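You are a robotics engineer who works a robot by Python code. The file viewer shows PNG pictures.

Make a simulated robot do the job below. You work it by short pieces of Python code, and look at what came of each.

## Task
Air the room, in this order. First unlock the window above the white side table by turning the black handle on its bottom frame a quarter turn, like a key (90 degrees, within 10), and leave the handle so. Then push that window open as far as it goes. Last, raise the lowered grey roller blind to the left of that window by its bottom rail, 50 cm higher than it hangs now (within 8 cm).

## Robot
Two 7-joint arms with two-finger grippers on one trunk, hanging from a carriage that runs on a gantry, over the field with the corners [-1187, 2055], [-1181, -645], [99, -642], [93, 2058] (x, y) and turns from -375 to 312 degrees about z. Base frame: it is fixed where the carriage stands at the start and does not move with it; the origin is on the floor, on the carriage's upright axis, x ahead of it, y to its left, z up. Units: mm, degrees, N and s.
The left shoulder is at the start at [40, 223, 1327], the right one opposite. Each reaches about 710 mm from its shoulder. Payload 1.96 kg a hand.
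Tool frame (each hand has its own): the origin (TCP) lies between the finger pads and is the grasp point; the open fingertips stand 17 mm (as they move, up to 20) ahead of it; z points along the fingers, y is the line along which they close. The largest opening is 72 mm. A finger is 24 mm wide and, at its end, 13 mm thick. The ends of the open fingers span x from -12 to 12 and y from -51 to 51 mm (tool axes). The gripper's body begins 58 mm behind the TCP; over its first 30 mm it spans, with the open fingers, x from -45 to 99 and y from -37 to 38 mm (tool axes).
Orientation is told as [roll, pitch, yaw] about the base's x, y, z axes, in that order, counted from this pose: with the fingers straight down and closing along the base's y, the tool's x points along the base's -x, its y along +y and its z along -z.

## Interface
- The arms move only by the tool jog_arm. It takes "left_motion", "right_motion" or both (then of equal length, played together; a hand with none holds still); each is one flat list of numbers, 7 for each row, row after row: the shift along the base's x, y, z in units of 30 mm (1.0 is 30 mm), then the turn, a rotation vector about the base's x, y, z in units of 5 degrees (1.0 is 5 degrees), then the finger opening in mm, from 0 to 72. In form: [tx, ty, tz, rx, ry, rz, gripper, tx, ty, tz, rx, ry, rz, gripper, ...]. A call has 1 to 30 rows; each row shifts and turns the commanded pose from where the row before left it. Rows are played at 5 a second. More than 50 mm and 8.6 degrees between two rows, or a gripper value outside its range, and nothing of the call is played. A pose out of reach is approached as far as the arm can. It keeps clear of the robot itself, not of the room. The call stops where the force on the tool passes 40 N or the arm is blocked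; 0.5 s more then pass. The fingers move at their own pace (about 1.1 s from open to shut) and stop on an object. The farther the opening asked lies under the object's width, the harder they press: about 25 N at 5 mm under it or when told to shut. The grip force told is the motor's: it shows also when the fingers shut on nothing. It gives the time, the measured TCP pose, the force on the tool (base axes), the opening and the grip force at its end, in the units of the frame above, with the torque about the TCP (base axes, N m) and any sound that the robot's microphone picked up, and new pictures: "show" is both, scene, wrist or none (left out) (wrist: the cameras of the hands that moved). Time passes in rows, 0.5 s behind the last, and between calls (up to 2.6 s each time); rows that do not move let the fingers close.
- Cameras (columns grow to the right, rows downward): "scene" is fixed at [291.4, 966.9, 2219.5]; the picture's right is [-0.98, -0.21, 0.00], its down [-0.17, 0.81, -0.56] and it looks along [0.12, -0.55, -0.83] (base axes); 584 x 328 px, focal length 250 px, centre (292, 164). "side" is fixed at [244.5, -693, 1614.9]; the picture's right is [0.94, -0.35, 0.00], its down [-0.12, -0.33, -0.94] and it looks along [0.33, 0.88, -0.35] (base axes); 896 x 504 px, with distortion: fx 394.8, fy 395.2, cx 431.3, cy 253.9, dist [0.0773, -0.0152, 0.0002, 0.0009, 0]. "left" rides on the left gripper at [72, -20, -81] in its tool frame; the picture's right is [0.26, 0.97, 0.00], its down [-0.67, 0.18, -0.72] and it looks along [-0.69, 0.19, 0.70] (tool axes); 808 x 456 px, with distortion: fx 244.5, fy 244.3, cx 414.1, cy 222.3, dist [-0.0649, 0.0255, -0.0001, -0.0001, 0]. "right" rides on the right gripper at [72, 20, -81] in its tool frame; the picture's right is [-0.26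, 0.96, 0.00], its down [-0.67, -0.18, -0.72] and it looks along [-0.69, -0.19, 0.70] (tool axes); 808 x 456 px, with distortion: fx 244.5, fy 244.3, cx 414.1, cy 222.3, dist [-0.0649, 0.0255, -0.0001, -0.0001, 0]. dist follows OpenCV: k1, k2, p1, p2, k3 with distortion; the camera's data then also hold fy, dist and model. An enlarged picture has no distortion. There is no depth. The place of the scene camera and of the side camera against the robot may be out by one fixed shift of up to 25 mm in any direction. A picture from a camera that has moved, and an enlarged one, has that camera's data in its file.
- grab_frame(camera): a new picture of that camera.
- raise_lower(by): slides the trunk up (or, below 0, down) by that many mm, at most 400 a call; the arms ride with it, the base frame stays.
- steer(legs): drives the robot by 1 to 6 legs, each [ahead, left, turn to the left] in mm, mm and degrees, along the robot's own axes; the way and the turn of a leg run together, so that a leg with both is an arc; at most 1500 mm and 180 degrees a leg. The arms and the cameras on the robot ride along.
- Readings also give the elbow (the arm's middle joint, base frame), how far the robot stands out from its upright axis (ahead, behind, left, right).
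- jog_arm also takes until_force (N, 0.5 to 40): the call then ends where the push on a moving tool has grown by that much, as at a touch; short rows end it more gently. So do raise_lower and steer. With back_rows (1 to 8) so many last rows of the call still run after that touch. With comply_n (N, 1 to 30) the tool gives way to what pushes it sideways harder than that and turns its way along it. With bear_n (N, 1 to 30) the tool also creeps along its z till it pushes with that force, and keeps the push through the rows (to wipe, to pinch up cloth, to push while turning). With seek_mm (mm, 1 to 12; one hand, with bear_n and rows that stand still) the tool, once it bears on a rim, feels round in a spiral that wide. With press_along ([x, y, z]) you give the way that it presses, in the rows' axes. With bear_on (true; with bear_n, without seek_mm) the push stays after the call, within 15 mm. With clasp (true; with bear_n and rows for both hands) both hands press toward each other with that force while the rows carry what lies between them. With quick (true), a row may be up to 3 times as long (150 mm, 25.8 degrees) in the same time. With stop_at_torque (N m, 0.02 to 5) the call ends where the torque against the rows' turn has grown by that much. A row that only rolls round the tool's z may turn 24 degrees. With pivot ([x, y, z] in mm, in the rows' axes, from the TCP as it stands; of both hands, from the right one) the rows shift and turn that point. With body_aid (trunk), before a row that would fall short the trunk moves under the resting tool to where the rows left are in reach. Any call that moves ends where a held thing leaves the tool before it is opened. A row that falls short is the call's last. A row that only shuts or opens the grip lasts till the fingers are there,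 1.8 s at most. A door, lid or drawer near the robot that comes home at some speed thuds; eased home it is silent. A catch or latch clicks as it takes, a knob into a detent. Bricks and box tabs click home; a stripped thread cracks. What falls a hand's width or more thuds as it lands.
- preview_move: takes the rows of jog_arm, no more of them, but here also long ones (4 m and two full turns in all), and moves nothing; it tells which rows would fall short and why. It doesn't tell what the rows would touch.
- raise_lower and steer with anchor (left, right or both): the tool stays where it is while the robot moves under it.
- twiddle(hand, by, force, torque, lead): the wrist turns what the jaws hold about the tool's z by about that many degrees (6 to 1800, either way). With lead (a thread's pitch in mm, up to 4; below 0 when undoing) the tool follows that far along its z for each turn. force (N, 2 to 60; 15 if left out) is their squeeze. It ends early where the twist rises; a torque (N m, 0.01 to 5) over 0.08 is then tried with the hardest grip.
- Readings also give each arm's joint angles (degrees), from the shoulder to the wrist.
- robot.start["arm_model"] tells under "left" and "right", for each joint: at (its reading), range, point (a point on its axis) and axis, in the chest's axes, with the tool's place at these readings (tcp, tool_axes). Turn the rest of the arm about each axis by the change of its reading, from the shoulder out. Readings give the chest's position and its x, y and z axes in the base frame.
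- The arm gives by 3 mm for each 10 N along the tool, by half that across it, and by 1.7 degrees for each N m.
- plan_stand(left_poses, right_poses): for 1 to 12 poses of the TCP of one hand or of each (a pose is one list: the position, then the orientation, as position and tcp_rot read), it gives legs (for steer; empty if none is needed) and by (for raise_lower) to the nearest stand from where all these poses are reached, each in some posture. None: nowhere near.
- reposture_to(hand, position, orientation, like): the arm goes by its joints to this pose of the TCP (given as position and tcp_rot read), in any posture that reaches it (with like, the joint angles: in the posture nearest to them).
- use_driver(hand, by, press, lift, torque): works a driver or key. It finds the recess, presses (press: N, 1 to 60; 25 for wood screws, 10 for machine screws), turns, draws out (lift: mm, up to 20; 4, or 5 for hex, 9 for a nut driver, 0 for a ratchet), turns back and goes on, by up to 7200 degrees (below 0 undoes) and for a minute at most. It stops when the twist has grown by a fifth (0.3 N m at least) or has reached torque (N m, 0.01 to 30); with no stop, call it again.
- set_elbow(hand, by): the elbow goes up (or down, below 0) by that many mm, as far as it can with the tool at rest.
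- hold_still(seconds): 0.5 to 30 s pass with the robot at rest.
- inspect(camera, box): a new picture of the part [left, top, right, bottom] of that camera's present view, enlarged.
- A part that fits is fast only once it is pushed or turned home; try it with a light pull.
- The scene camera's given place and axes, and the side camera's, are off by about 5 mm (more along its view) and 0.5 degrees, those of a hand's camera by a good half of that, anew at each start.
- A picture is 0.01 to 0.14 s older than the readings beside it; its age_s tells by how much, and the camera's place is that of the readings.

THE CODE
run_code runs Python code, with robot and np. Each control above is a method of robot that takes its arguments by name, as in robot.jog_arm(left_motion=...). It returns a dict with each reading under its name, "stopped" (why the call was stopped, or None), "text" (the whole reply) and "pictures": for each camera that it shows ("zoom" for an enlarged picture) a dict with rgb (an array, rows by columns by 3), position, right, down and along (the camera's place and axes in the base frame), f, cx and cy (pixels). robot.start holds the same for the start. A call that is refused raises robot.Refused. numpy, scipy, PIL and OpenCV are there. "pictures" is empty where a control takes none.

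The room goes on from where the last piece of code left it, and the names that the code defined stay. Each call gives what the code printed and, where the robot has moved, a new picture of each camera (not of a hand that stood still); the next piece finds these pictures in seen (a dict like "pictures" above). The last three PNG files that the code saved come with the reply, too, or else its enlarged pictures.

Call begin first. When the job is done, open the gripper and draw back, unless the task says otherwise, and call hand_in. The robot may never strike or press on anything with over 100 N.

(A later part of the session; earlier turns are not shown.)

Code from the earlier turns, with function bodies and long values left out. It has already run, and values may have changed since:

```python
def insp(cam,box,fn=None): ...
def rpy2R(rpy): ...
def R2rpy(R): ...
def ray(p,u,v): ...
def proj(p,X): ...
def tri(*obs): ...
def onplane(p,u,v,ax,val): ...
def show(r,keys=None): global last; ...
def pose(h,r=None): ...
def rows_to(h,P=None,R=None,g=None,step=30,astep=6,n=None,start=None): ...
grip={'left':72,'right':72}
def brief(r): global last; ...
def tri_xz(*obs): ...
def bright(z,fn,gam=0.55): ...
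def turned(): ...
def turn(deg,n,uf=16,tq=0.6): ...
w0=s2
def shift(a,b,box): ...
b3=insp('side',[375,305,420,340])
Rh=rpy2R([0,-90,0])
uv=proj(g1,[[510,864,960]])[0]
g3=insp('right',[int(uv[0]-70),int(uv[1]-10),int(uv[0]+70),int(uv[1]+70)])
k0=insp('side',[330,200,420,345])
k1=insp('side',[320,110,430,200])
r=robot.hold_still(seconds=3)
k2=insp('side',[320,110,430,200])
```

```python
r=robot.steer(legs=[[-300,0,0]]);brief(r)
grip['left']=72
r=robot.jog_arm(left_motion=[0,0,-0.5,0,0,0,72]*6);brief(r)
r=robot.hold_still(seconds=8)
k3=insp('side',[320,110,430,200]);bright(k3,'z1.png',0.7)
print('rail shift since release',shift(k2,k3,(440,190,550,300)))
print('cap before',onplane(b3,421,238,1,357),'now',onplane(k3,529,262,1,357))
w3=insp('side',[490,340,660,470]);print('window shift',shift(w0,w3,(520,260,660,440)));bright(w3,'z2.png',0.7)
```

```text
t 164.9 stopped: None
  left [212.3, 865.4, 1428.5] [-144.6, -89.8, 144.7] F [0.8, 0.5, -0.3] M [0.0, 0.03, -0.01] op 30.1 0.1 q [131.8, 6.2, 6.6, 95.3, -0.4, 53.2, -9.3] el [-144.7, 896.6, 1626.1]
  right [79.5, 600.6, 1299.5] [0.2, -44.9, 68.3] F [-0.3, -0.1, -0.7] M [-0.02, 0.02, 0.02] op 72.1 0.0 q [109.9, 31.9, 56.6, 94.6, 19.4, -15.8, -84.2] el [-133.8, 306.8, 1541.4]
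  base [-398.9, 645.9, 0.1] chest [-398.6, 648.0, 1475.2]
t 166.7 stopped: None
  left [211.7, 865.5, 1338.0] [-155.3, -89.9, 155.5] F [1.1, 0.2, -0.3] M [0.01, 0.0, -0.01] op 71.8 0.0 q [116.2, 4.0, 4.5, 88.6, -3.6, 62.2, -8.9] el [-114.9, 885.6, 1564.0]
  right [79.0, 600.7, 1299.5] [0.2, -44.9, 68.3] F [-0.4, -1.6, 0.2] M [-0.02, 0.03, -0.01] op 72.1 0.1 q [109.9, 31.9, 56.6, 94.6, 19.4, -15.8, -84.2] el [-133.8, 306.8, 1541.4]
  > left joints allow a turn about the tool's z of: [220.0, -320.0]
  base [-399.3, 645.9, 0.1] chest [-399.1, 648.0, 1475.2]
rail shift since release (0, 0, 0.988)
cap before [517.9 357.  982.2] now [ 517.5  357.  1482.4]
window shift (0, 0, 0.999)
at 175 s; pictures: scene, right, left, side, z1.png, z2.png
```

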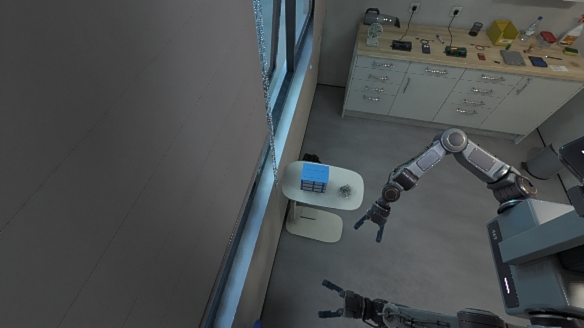

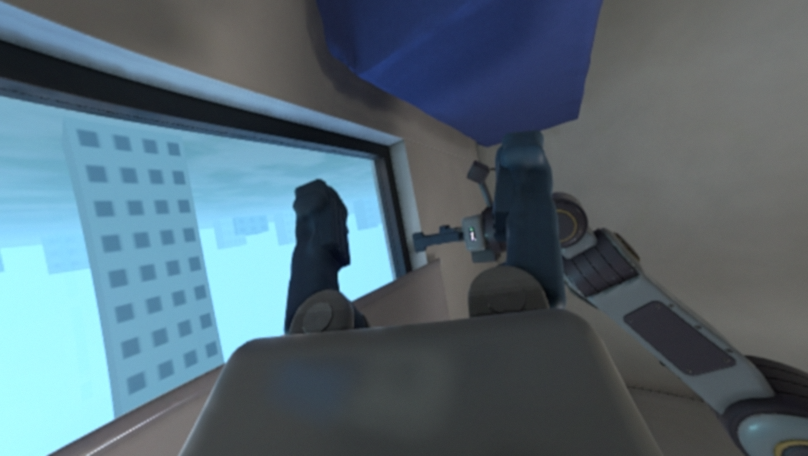

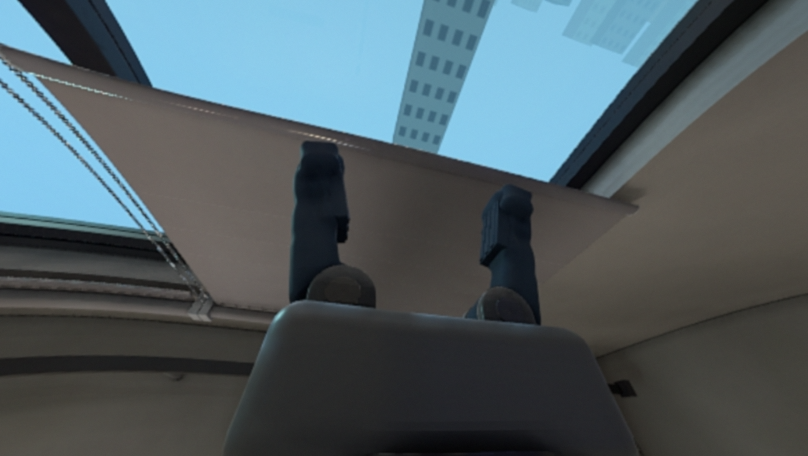

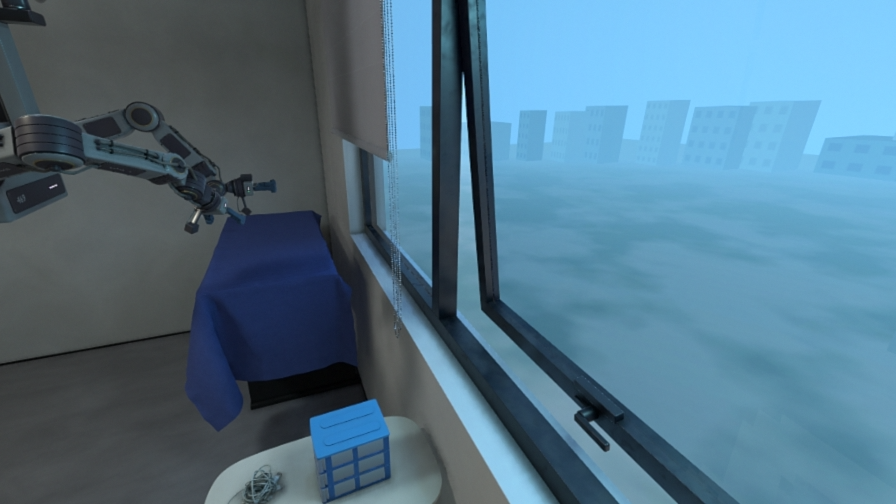

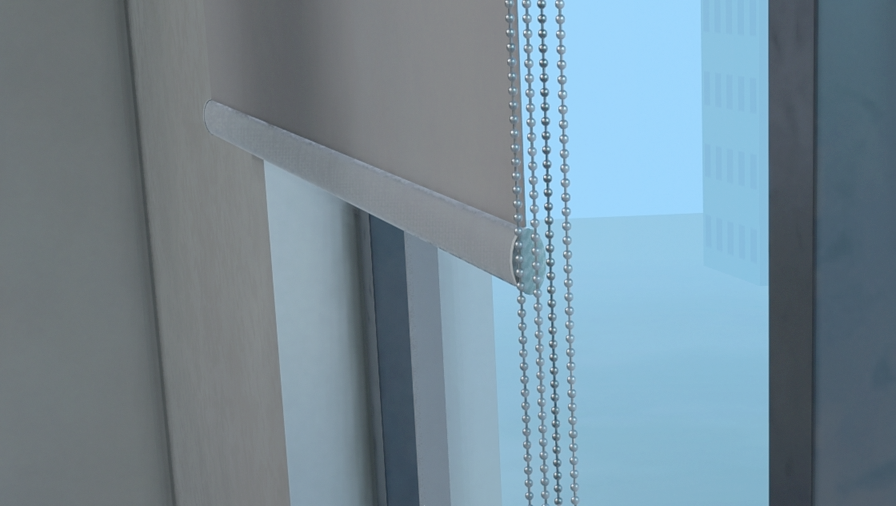

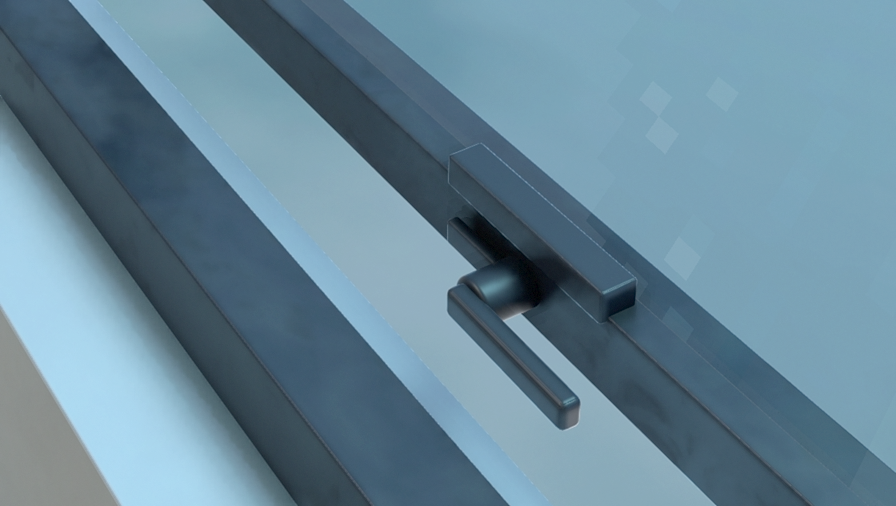

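Request:
hand_in()

```text
Handed in.
```

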